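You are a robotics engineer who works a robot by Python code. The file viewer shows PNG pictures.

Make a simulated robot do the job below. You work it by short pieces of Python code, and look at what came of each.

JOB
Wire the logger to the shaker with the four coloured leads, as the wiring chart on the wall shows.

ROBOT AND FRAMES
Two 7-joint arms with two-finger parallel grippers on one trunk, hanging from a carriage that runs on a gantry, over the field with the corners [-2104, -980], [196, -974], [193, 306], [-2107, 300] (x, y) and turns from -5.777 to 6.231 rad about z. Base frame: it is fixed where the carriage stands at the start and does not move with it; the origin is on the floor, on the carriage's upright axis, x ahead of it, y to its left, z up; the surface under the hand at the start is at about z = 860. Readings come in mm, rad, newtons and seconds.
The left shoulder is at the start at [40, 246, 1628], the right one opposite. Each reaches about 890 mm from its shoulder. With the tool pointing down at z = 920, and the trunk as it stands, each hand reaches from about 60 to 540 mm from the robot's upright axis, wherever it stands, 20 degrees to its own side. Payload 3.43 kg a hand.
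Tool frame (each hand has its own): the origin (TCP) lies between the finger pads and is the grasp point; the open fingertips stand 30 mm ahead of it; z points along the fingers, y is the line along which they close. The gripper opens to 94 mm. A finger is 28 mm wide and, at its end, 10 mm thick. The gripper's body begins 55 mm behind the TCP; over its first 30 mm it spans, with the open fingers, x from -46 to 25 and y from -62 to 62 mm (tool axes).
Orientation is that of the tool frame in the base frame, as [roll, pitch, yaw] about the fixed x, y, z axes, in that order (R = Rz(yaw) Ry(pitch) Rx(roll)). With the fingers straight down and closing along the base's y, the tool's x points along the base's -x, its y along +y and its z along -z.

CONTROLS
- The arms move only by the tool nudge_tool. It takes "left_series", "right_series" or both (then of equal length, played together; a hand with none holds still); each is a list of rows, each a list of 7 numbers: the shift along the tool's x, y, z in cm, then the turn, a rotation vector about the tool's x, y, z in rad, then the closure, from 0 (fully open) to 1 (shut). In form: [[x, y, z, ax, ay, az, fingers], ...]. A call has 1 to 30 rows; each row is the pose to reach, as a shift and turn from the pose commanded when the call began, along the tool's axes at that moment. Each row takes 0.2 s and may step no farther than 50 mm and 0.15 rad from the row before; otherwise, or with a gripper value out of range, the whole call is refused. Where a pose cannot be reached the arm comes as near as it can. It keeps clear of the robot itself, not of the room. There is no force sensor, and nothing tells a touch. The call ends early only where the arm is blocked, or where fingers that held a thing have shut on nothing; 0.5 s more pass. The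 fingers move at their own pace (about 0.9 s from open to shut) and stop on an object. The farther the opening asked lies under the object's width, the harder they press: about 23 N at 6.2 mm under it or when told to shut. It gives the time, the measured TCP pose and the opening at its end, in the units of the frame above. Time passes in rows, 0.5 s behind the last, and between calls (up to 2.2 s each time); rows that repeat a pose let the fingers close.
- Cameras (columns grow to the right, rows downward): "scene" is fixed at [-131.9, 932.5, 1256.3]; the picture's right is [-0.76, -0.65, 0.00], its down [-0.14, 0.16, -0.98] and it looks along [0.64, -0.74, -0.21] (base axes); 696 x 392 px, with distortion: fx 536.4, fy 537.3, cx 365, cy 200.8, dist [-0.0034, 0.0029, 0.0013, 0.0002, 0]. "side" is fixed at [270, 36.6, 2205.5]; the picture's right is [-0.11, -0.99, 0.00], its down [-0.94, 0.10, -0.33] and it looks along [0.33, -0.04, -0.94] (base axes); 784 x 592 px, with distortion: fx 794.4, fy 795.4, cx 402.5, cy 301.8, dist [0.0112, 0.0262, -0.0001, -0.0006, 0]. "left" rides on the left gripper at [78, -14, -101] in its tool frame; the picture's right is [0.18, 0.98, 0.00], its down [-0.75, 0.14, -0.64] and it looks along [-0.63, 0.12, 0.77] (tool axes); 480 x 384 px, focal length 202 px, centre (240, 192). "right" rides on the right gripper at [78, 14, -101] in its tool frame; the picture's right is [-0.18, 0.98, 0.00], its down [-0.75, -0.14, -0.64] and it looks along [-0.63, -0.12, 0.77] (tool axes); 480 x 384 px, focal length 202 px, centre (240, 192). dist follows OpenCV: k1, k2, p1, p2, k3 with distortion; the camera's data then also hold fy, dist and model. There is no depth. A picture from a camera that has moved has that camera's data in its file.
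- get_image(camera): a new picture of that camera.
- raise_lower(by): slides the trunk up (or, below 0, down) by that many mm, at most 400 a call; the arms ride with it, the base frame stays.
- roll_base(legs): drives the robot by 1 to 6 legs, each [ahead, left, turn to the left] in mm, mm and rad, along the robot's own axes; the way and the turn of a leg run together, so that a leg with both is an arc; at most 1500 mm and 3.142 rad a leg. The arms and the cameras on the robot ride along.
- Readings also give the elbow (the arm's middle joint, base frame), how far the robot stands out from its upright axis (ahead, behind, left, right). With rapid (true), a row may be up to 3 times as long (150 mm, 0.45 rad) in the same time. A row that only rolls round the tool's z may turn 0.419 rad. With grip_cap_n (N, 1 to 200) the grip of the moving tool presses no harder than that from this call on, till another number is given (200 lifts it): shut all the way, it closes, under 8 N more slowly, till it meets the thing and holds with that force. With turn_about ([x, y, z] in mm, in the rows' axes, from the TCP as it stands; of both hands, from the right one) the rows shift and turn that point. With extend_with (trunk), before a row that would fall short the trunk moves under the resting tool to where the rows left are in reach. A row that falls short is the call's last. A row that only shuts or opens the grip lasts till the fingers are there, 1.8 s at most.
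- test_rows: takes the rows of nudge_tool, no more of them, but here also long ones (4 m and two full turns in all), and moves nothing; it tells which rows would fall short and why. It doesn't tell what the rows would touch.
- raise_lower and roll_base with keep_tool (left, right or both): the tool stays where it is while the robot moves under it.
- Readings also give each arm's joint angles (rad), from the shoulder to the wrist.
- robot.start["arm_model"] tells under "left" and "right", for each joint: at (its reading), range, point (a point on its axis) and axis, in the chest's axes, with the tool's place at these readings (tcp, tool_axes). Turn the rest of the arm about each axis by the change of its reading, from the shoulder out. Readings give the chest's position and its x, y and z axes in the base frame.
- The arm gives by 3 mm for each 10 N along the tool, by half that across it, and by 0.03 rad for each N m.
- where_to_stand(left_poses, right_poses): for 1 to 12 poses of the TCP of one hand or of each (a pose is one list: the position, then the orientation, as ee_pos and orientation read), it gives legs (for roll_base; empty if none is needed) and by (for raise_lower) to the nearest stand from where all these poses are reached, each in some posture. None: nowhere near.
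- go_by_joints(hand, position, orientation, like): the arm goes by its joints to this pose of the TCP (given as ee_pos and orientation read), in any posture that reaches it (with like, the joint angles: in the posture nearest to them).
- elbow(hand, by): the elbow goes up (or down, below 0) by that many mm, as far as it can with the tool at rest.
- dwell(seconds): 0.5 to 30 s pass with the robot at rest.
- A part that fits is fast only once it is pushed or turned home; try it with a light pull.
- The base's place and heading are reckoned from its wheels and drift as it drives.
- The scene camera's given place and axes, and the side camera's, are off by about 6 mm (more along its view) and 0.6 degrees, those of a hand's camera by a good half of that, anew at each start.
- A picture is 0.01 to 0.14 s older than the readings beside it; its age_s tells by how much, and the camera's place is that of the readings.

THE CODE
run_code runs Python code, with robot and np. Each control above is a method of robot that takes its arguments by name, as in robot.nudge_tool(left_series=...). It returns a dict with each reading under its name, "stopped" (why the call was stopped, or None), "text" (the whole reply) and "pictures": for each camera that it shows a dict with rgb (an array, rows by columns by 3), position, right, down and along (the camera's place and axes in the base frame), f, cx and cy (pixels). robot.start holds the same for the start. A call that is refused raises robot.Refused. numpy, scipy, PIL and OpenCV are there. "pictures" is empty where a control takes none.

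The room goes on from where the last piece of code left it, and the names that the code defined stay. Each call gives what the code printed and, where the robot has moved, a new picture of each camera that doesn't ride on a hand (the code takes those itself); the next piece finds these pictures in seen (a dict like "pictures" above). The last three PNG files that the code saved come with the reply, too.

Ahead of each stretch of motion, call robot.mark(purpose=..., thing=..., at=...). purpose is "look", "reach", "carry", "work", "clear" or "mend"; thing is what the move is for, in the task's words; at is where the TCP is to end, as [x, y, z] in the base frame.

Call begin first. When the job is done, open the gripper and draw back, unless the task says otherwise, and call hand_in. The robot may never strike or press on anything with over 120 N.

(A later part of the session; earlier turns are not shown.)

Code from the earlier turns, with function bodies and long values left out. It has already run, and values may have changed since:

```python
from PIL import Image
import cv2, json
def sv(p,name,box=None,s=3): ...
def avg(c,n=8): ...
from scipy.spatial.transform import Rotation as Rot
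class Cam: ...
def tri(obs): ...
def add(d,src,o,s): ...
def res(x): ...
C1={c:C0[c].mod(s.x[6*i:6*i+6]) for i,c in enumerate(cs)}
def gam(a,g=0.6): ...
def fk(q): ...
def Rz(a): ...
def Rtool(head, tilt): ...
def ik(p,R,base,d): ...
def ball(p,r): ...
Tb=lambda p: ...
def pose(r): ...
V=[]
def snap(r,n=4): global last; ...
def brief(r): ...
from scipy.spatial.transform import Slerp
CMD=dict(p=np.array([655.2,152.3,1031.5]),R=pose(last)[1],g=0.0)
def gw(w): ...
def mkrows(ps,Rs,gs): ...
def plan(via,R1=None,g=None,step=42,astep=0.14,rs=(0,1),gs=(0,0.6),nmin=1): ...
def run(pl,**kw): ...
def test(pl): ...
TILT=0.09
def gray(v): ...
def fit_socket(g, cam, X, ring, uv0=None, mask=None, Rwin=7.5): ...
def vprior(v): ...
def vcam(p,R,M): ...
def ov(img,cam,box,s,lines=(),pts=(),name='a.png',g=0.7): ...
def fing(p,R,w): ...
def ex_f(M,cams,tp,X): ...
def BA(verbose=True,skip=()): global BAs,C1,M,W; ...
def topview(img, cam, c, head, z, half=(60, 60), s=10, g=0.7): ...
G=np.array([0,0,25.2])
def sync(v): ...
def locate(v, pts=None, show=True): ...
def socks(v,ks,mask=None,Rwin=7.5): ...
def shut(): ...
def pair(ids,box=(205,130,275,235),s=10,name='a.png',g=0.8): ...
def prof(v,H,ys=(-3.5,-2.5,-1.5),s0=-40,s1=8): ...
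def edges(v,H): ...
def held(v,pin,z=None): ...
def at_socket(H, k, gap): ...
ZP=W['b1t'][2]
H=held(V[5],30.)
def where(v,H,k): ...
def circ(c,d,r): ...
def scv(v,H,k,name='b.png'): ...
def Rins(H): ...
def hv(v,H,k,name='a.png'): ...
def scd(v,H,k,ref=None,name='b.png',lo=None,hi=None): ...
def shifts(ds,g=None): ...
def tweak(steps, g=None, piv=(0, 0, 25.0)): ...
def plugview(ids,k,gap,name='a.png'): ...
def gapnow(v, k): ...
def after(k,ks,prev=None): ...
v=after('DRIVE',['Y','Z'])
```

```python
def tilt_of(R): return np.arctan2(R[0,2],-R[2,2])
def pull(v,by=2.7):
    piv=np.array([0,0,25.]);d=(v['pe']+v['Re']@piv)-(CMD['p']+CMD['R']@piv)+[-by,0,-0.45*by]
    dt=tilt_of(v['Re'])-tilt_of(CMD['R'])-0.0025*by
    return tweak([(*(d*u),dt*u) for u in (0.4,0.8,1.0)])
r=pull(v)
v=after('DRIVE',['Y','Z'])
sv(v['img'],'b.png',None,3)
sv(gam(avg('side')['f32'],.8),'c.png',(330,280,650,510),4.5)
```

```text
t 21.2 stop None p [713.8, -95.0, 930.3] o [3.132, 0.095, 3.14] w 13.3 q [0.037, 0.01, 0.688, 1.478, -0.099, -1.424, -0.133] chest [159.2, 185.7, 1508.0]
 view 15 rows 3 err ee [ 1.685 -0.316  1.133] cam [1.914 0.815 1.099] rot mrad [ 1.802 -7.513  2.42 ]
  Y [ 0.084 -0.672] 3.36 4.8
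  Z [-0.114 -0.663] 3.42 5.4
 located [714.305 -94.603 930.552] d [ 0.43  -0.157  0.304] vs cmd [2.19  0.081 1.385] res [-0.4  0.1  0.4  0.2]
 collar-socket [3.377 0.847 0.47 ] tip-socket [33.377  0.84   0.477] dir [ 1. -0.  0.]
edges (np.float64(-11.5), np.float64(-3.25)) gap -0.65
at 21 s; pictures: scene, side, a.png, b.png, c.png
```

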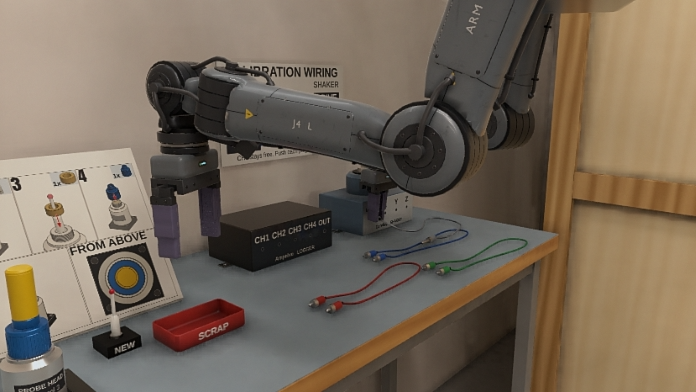

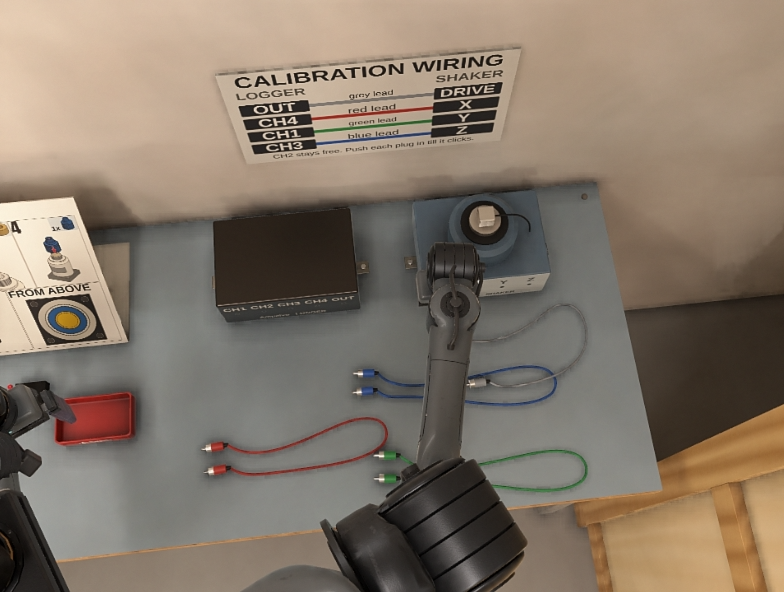

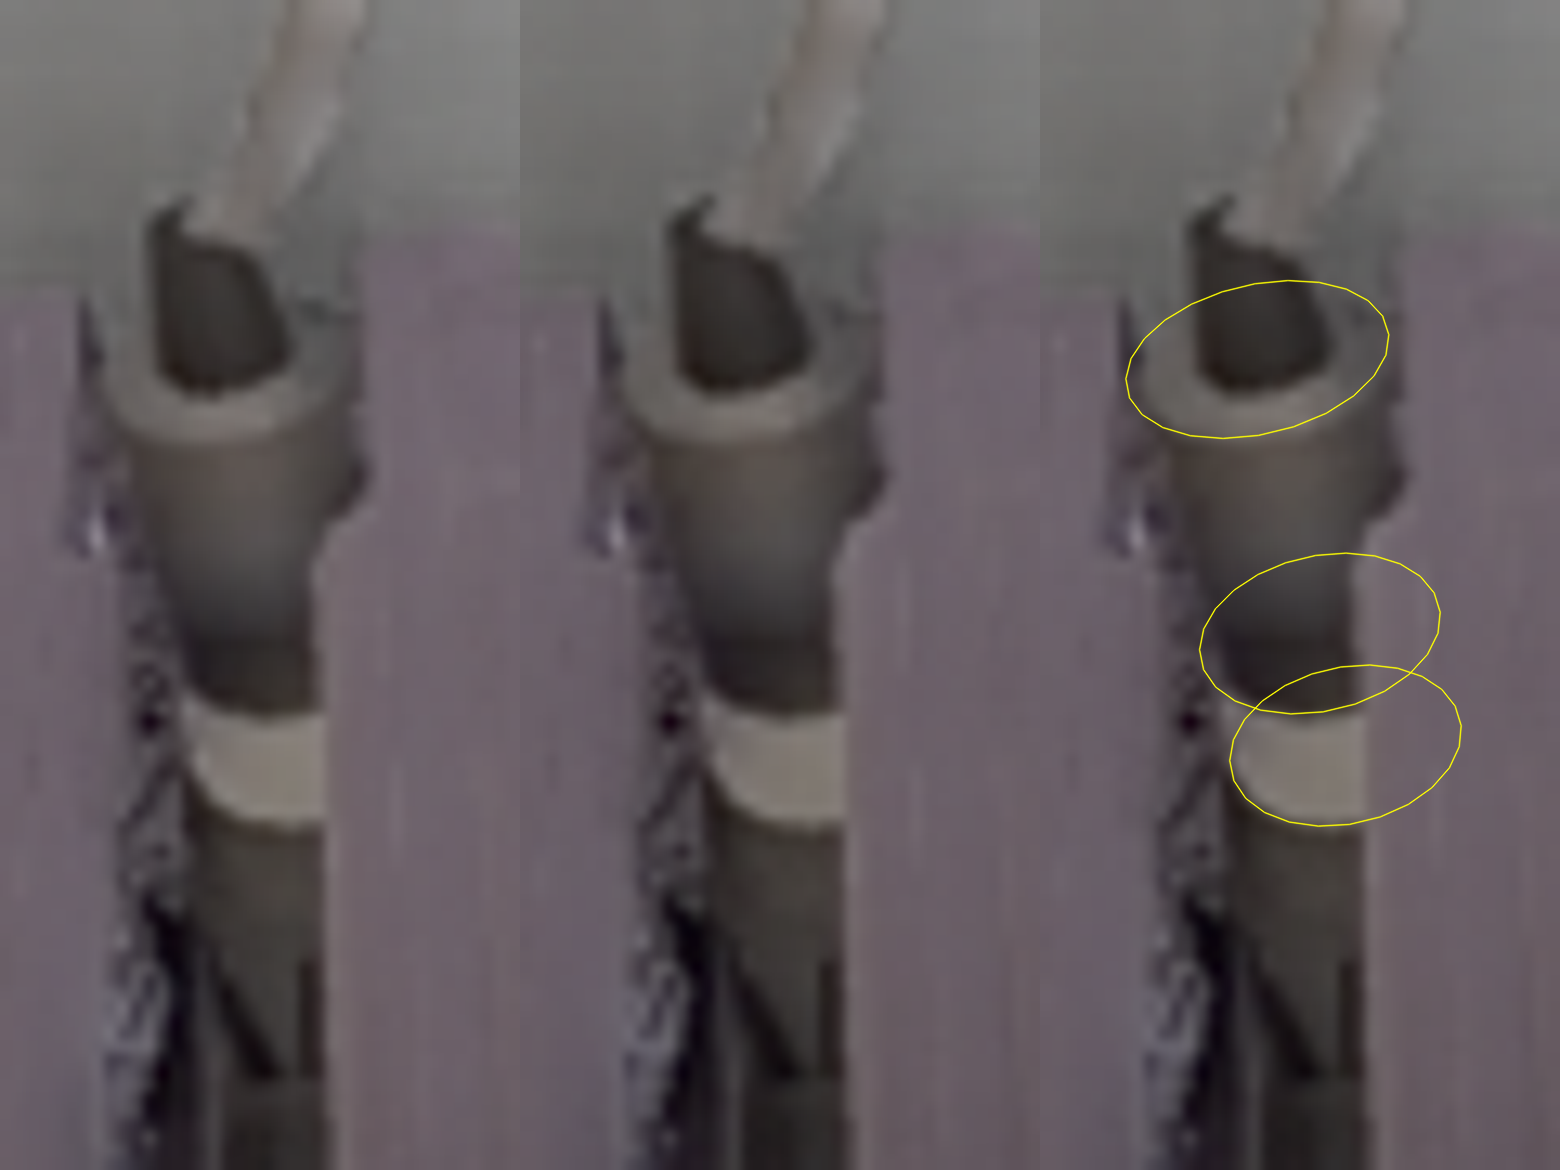

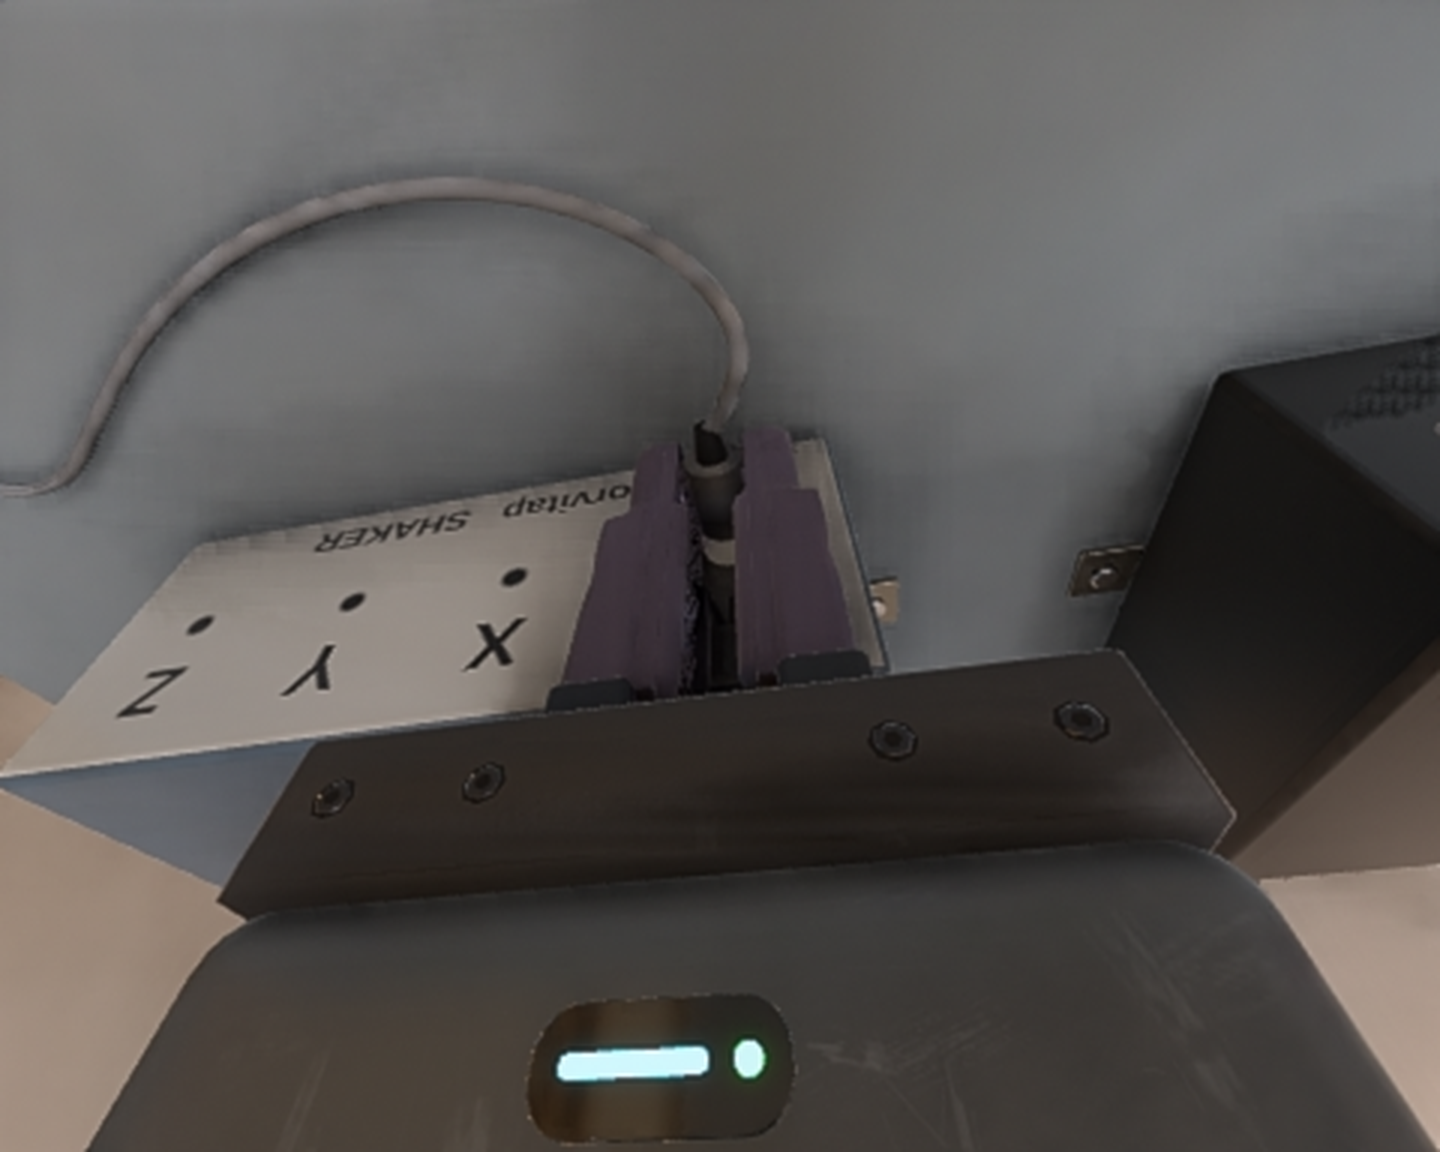

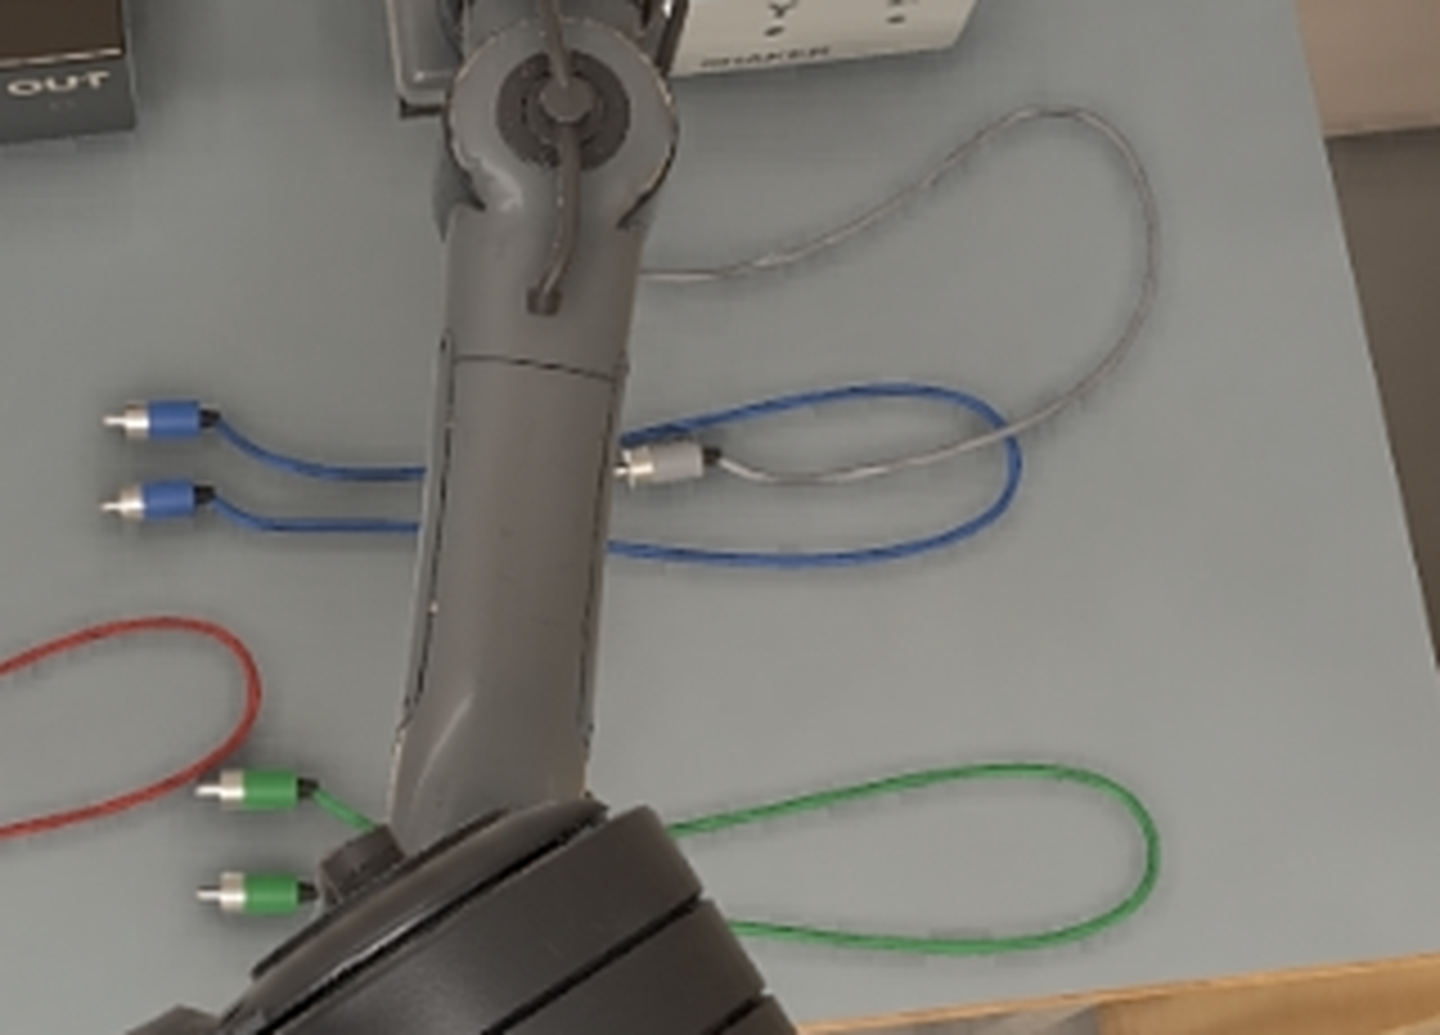

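```python
def release(w=27):
    robot.mark(purpose='clear',thing=THING,at=(CMD['p']+[-10,0,25]).round().tolist())
    return run(([CMD['p']],[CMD['R']],[gw(w)]))
def grasp_pose(front,head,back=20.5):
    R=Rtool(head,TILT);c=np.r_[front[:2],ZP]-back*np.array([np.cos(head),np.sin(head),0]);return c-R@G,R
f_=C1['side'].plane(np.array((630,468))/4.5+(330,280),ZP);e_=C1['side'].plane(np.array((720,457))/4.5+(330,280),ZP)
hd=np.arctan2(*(f_-e_)[1::-1]);print(f_,e_,hd)
pg,Rg=grasp_pose(f_,hd)
THING='grey lead'
r=release();v=after('DRIVE',['X','Y','Z']);v['noba']=False
CMD['p']=v['pe'].copy()
robot.mark(purpose='reach',thing=THING,at=pg.round().tolist())
hov=pg+[2,-14,34]
pl=plan([CMD['p']+[-10,0,22],(CMD['p']+hov)/2+[0,0,26],hov],Rg,gw(30),rs=(0.2,0.95),step=35);test(pl)
r=run(pl)
v=V[-1];sv(v['img'],'b.png',None,3)
socks(v,['X','Y']);locate(v)
def tv(v,c,head,w=22,name='c.png',half=(50,60),img=None,cam=None):
    t=topview(v['img'] if img is None else img,v['ce'] if cam is None else cam,np.array(c),head,ZP,half);cx,cy=half[0]*10,half[1]*10
    cv2.line(t,(cx,0),(cx,2*cy),(255,255,0),1);cv2.line(t,(0,cy),(2*cx,cy),(255,255,0),1)
    for s in (1,-1): cv2.rectangle(t,(cx+s*w*5,cy-140),(cx+s*(w*5+100),cy+140),(0,255,255),1)
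    if name: Image.fromarray(t).save(name)
    return t
cg=pg+Rg@G;tv(v,cg,hd,half=(60,70));
```

```text
[ 574.828 -128.009  868.941] [ 575.397 -163.054  868.941] 1.5870383160961896
t 22.0 stop None p [712.9, -94.9, 929.3] o [3.137, 0.088, 3.141] w 27.4 q [0.031, 0.014, 0.677, 1.48, -0.094, -1.428, -0.127] chest [158.7, 185.6, 1508.0]
 view 16 rows 1 err ee [ 0.785 -0.216  0.133] cam [ 0.565  0.497 -0.347] rot mrad [-3.159 -0.501  2.975]
  X [0.835 0.705] 3.37 6.1
  Y [0.891 0.705] 3.35 4.0
  Z [0.995 0.649] 3.39 4.8
 located [712.057 -95.046 928.896] d [-0.73  -0.418 -0.172] vs cmd [-0.058 -0.362 -0.271] res [-0.1 -0.  -0.  -0.2 -0.1 -0.1]
 collar-socket [ 0.974  0.25  -1.322] tip-socket [30.973  0.229 -1.501] dir [ 1.    -0.001 -0.006]
edges (np.float64(-7.5), np.float64(1.0)) gap -0.95
every row is in reach
t 25.1 stop None p [576.7, -163.6, 927.9] o [-3.139, 0.088, -1.556] w 30.1 q [0.007, -0.136, 1.262, 1.628, -1.04, -1.553, -1.356] chest [158.2, 186.6, 1508.8]
 view 17 rows 14 err ee [-0.498  1.171 -0.139] cam [-1.224  1.347  1.078] rot mrad [-1.96  -2.613 -1.676]
  X [-0.125  0.995] 3.39 4.1
Y outside
 located [ 576.247 -163.941  927.97 ] d [-0.11  -0.452 -0.563] vs cmd [-0.95  0.83 -0.07] res [ 0.  -0.4]
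at 25 s; pictures: scene, side, a.png, b.png, c.png
```

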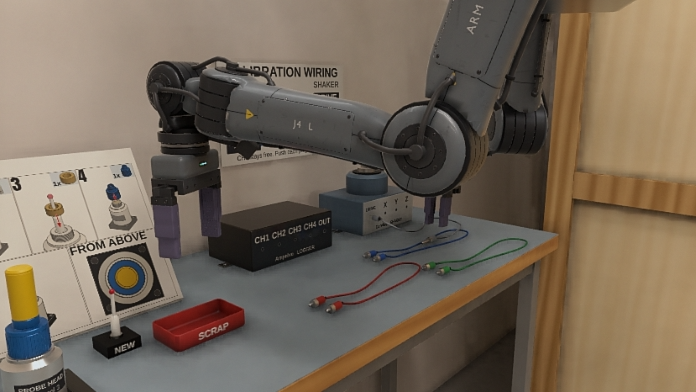

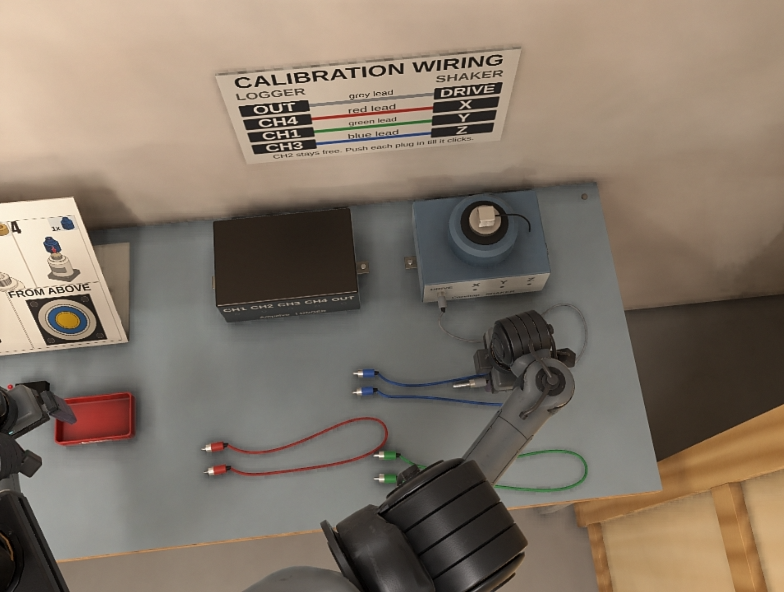

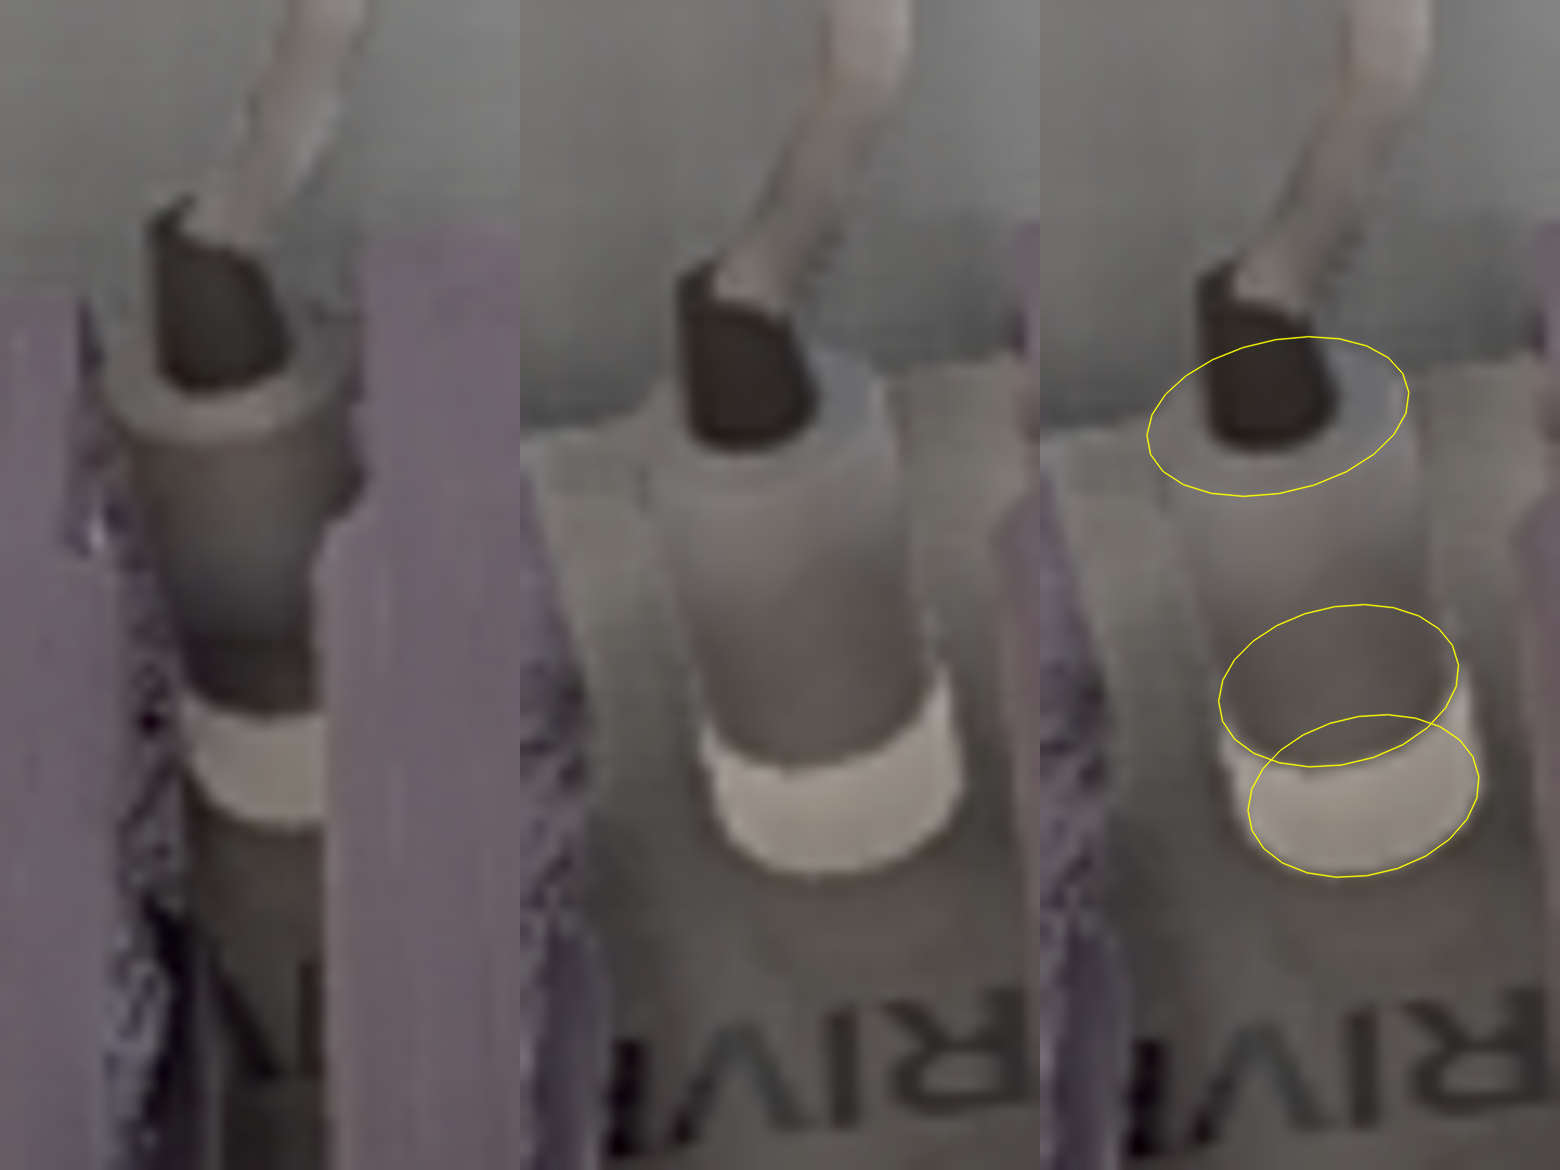

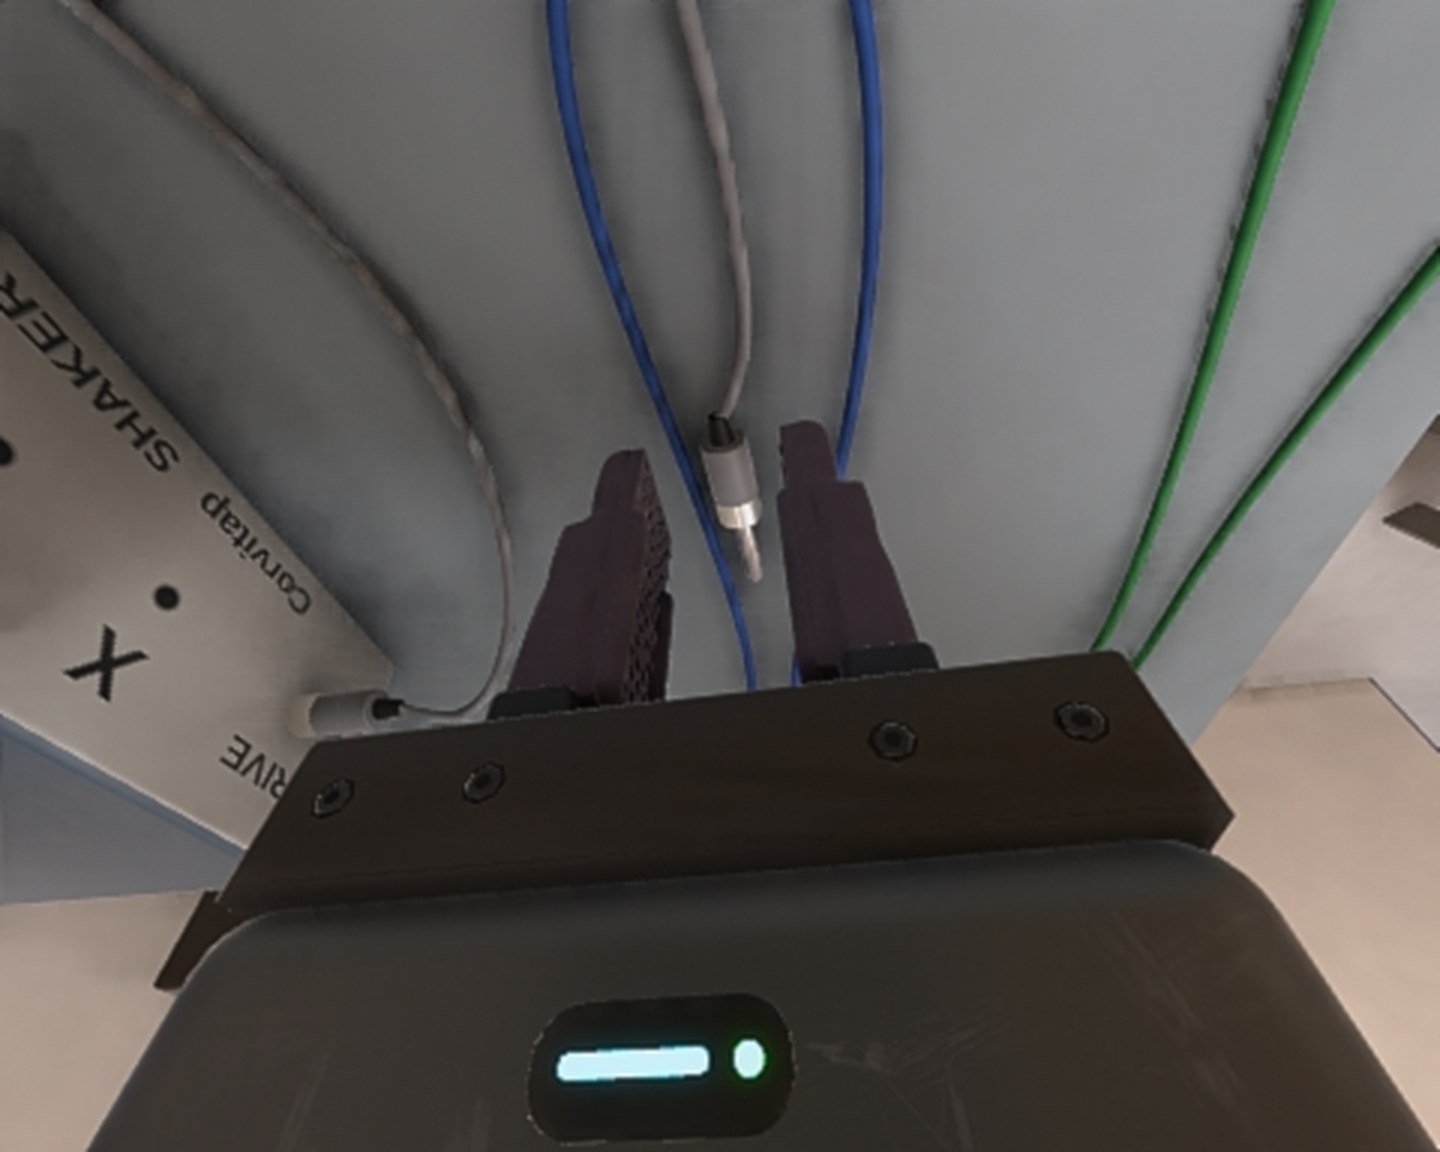

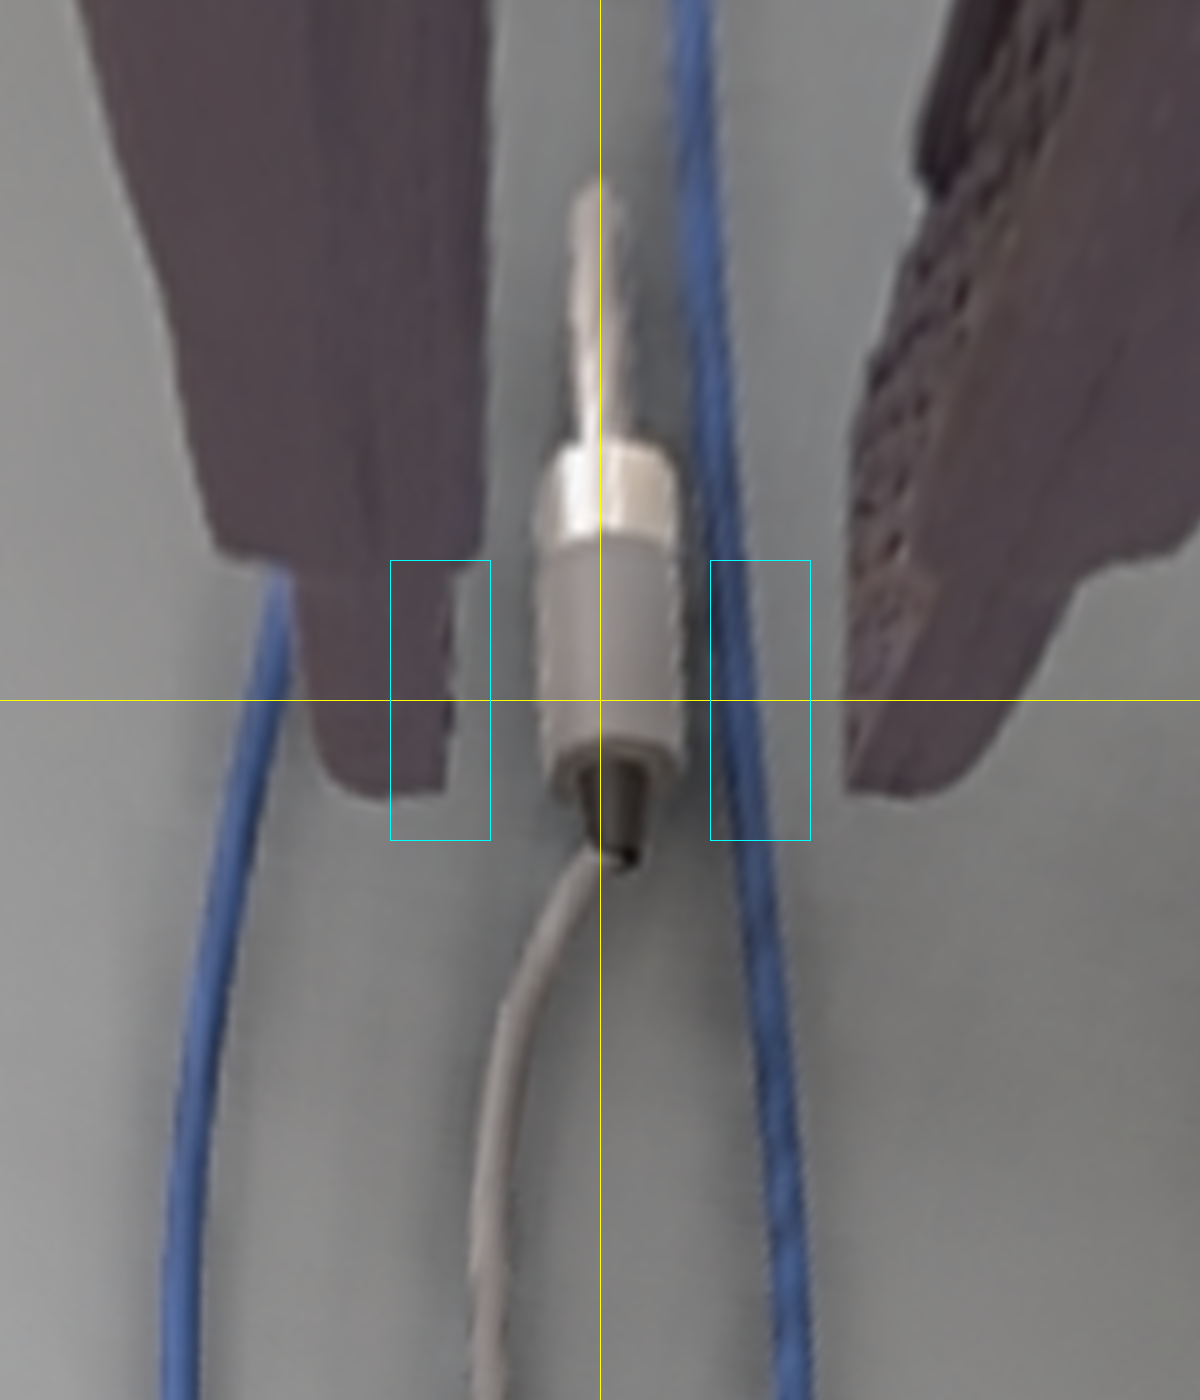

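```python
def ab(head): return np.array([np.cos(head),np.sin(head),0]),np.array([np.sin(head),-np.cos(head),0])
a_,b_=ab(hd);UP=np.array([0,0,1.])
CMD['p']=v['pe'].copy()
Rg=Rtool(hd+0.035,TILT);c0=cg+1.5*a_-Rg@G
ps=[CMD['p']+(c0+1.1*b_+4*UP-CMD['p'])*u for u in (0.25,0.6,0.85,1.0)]+[c0-3*b_+3.7*UP,c0-7.5*b_+3.5*UP,c0-9.5*b_+2.5*UP,c0-9.5*b_]
Rs=list(Slerp([0,1],Rot.from_matrix([CMD['R'],Rg]))([.4,.8,1,1,1,1,1,1]).as_matrix())
r=run((ps,Rs,[gw(20)]*8))
v=V[-1];socks(v,['X']);locate(v)
cg2=v['pe']+v['Re']@G;tv(v,cg2,hd+0.035,20,'a.png',half=(60,60));
```

```text
t 26.9 stop None p [566.7, -149.9, 893.7] o [3.141, 0.087, -1.522] w 20.4 q [-0.131, -0.093, 1.077, 1.559, -0.949, -1.398, -1.306] chest [158.3, 186.6, 1508.8]
 view 18 rows 8 err ee [ 0.946 -0.477 -0.339] cam [-1.268 -0.726 -0.253] rot mrad [-3.026  0.44  -2.393]
X outside
 located [ 565.633 -149.995  893.775] d [0. 0. 0.] vs cmd [-0.121 -0.572 -0.264] res []
at 27 s; pictures: scene, side, a.png
```

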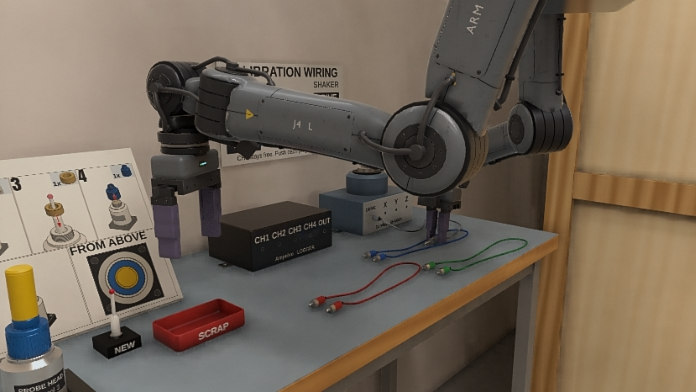

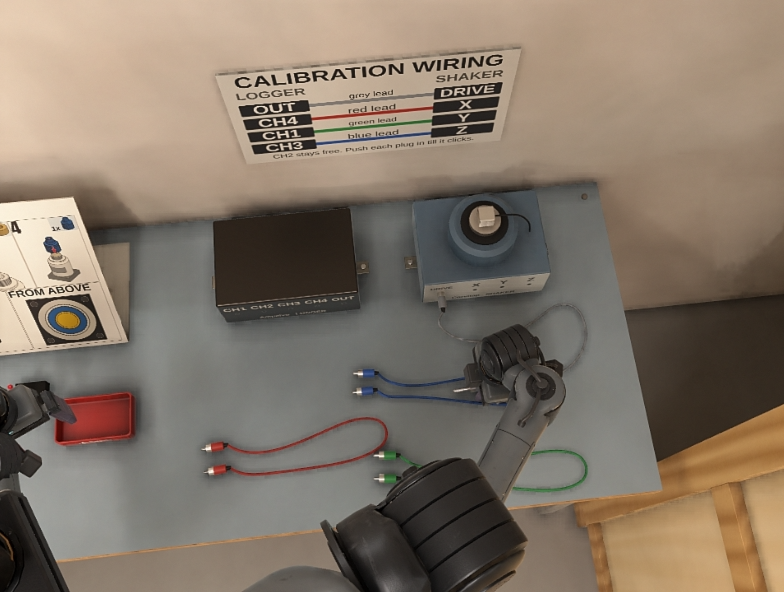

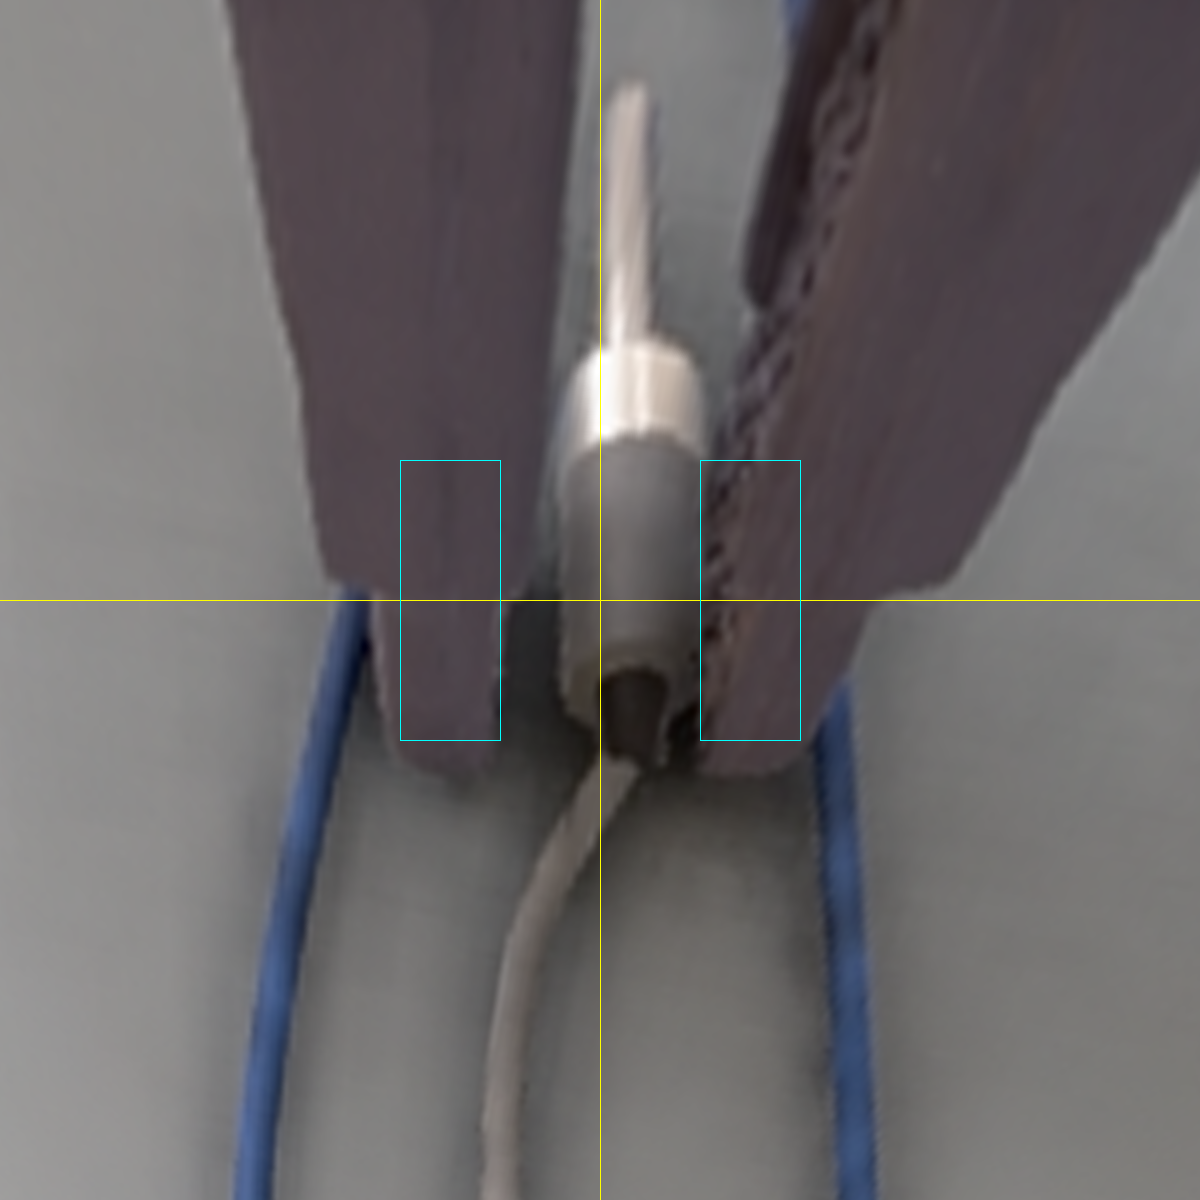

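```python
def grip(pin):
    global H
    u=V[-1];r=shut();v=V[-1];v['noba']=True
    v['pe']=(u['pe']+CMD['p'])/2 if len(u['obs'])<2 else u['pe'];v['Re']=vprior(v)[1];v['ce']=vcam(v['pe'],v['Re'],M)
    H=held(v,pin);H['view']=len(V)-1;return r
r=grip(30.)
assert 12.5<r['right_gripper_width']<14.5
pp=at_socket(H,'OUT',35);print(pp)
robot.mark(purpose='carry',thing=THING,at=pp.round().tolist())
pl=plan([CMD['p']+[6,8,30],[635,-40,948],pp+[-10,-22,3],pp],Rins(H),rs=(0.25,0.95),step=36);test(pl)
r=run(pl)
v=V[-1];print(edges(v,H));socks(v,['CH1','CH2','CH3']);locate(v);where(v,H,'OUT')
hv(v,H,'OUT');pair([H['view'],len(V)-1],name='b.png');scd(v,H,'OUT',name='c.png',lo=10,hi=110)
```

```text
t 27.8 stop None p [567.0, -149.9, 893.8] o [-3.14, 0.087, -1.524] w 13.4 q [-0.131, -0.093, 1.077, 1.559, -0.949, -1.398, -1.306] chest [158.4, 186.7, 1508.8]
 view 19 rows 1 err ee [ 1.246 -0.477 -0.239] cam [-0.673 -0.738 -0.123] rot mrad [-2.919 -1.732 -4.586]
held: G z 25.062237004548063 edges (np.float64(-9.0), np.float64(-0.75)) F [-19.55    0.     26.781] d [-0.996  0.     0.088] edges now (np.float64(-8.75), np.float64(-0.25))
[675.741  75.146 930.203]
every row is in reach
t 31.4 stop None p [678.2, 75.0, 931.1] o [-3.137, 0.089, 3.141] w 13.3 q [-0.061, 0.003, 0.169, 1.583, 0.099, -1.436, 0.187] chest [158.4, 186.6, 1508.8]
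 view 20 rows 15 err ee [ 2.459 -0.146  0.897] cam [ 2.22  -0.662  1.429] rot mrad [-4.575 -1.287 -0.998]
(np.float64(-8.75), np.float64(-0.25))
CH1 outside
  CH2 [1.429 1.024] 3.55 4.8
  CH3 [1.062 1.07 ] 3.56 2.8
 located [677.909  74.385 930.352] d [-0.216 -0.483 -1.037] vs cmd [ 2.168 -0.762  0.149] res [-0.4 -0.1  0.  -0.3]
 collar-socket [-32.785  -0.839   0.19 ] tip-socket [-2.785 -0.82   0.247] dir [1.    0.001 0.002]
at 31 s; pictures: scene, side, a.png, b.png, c.png
```

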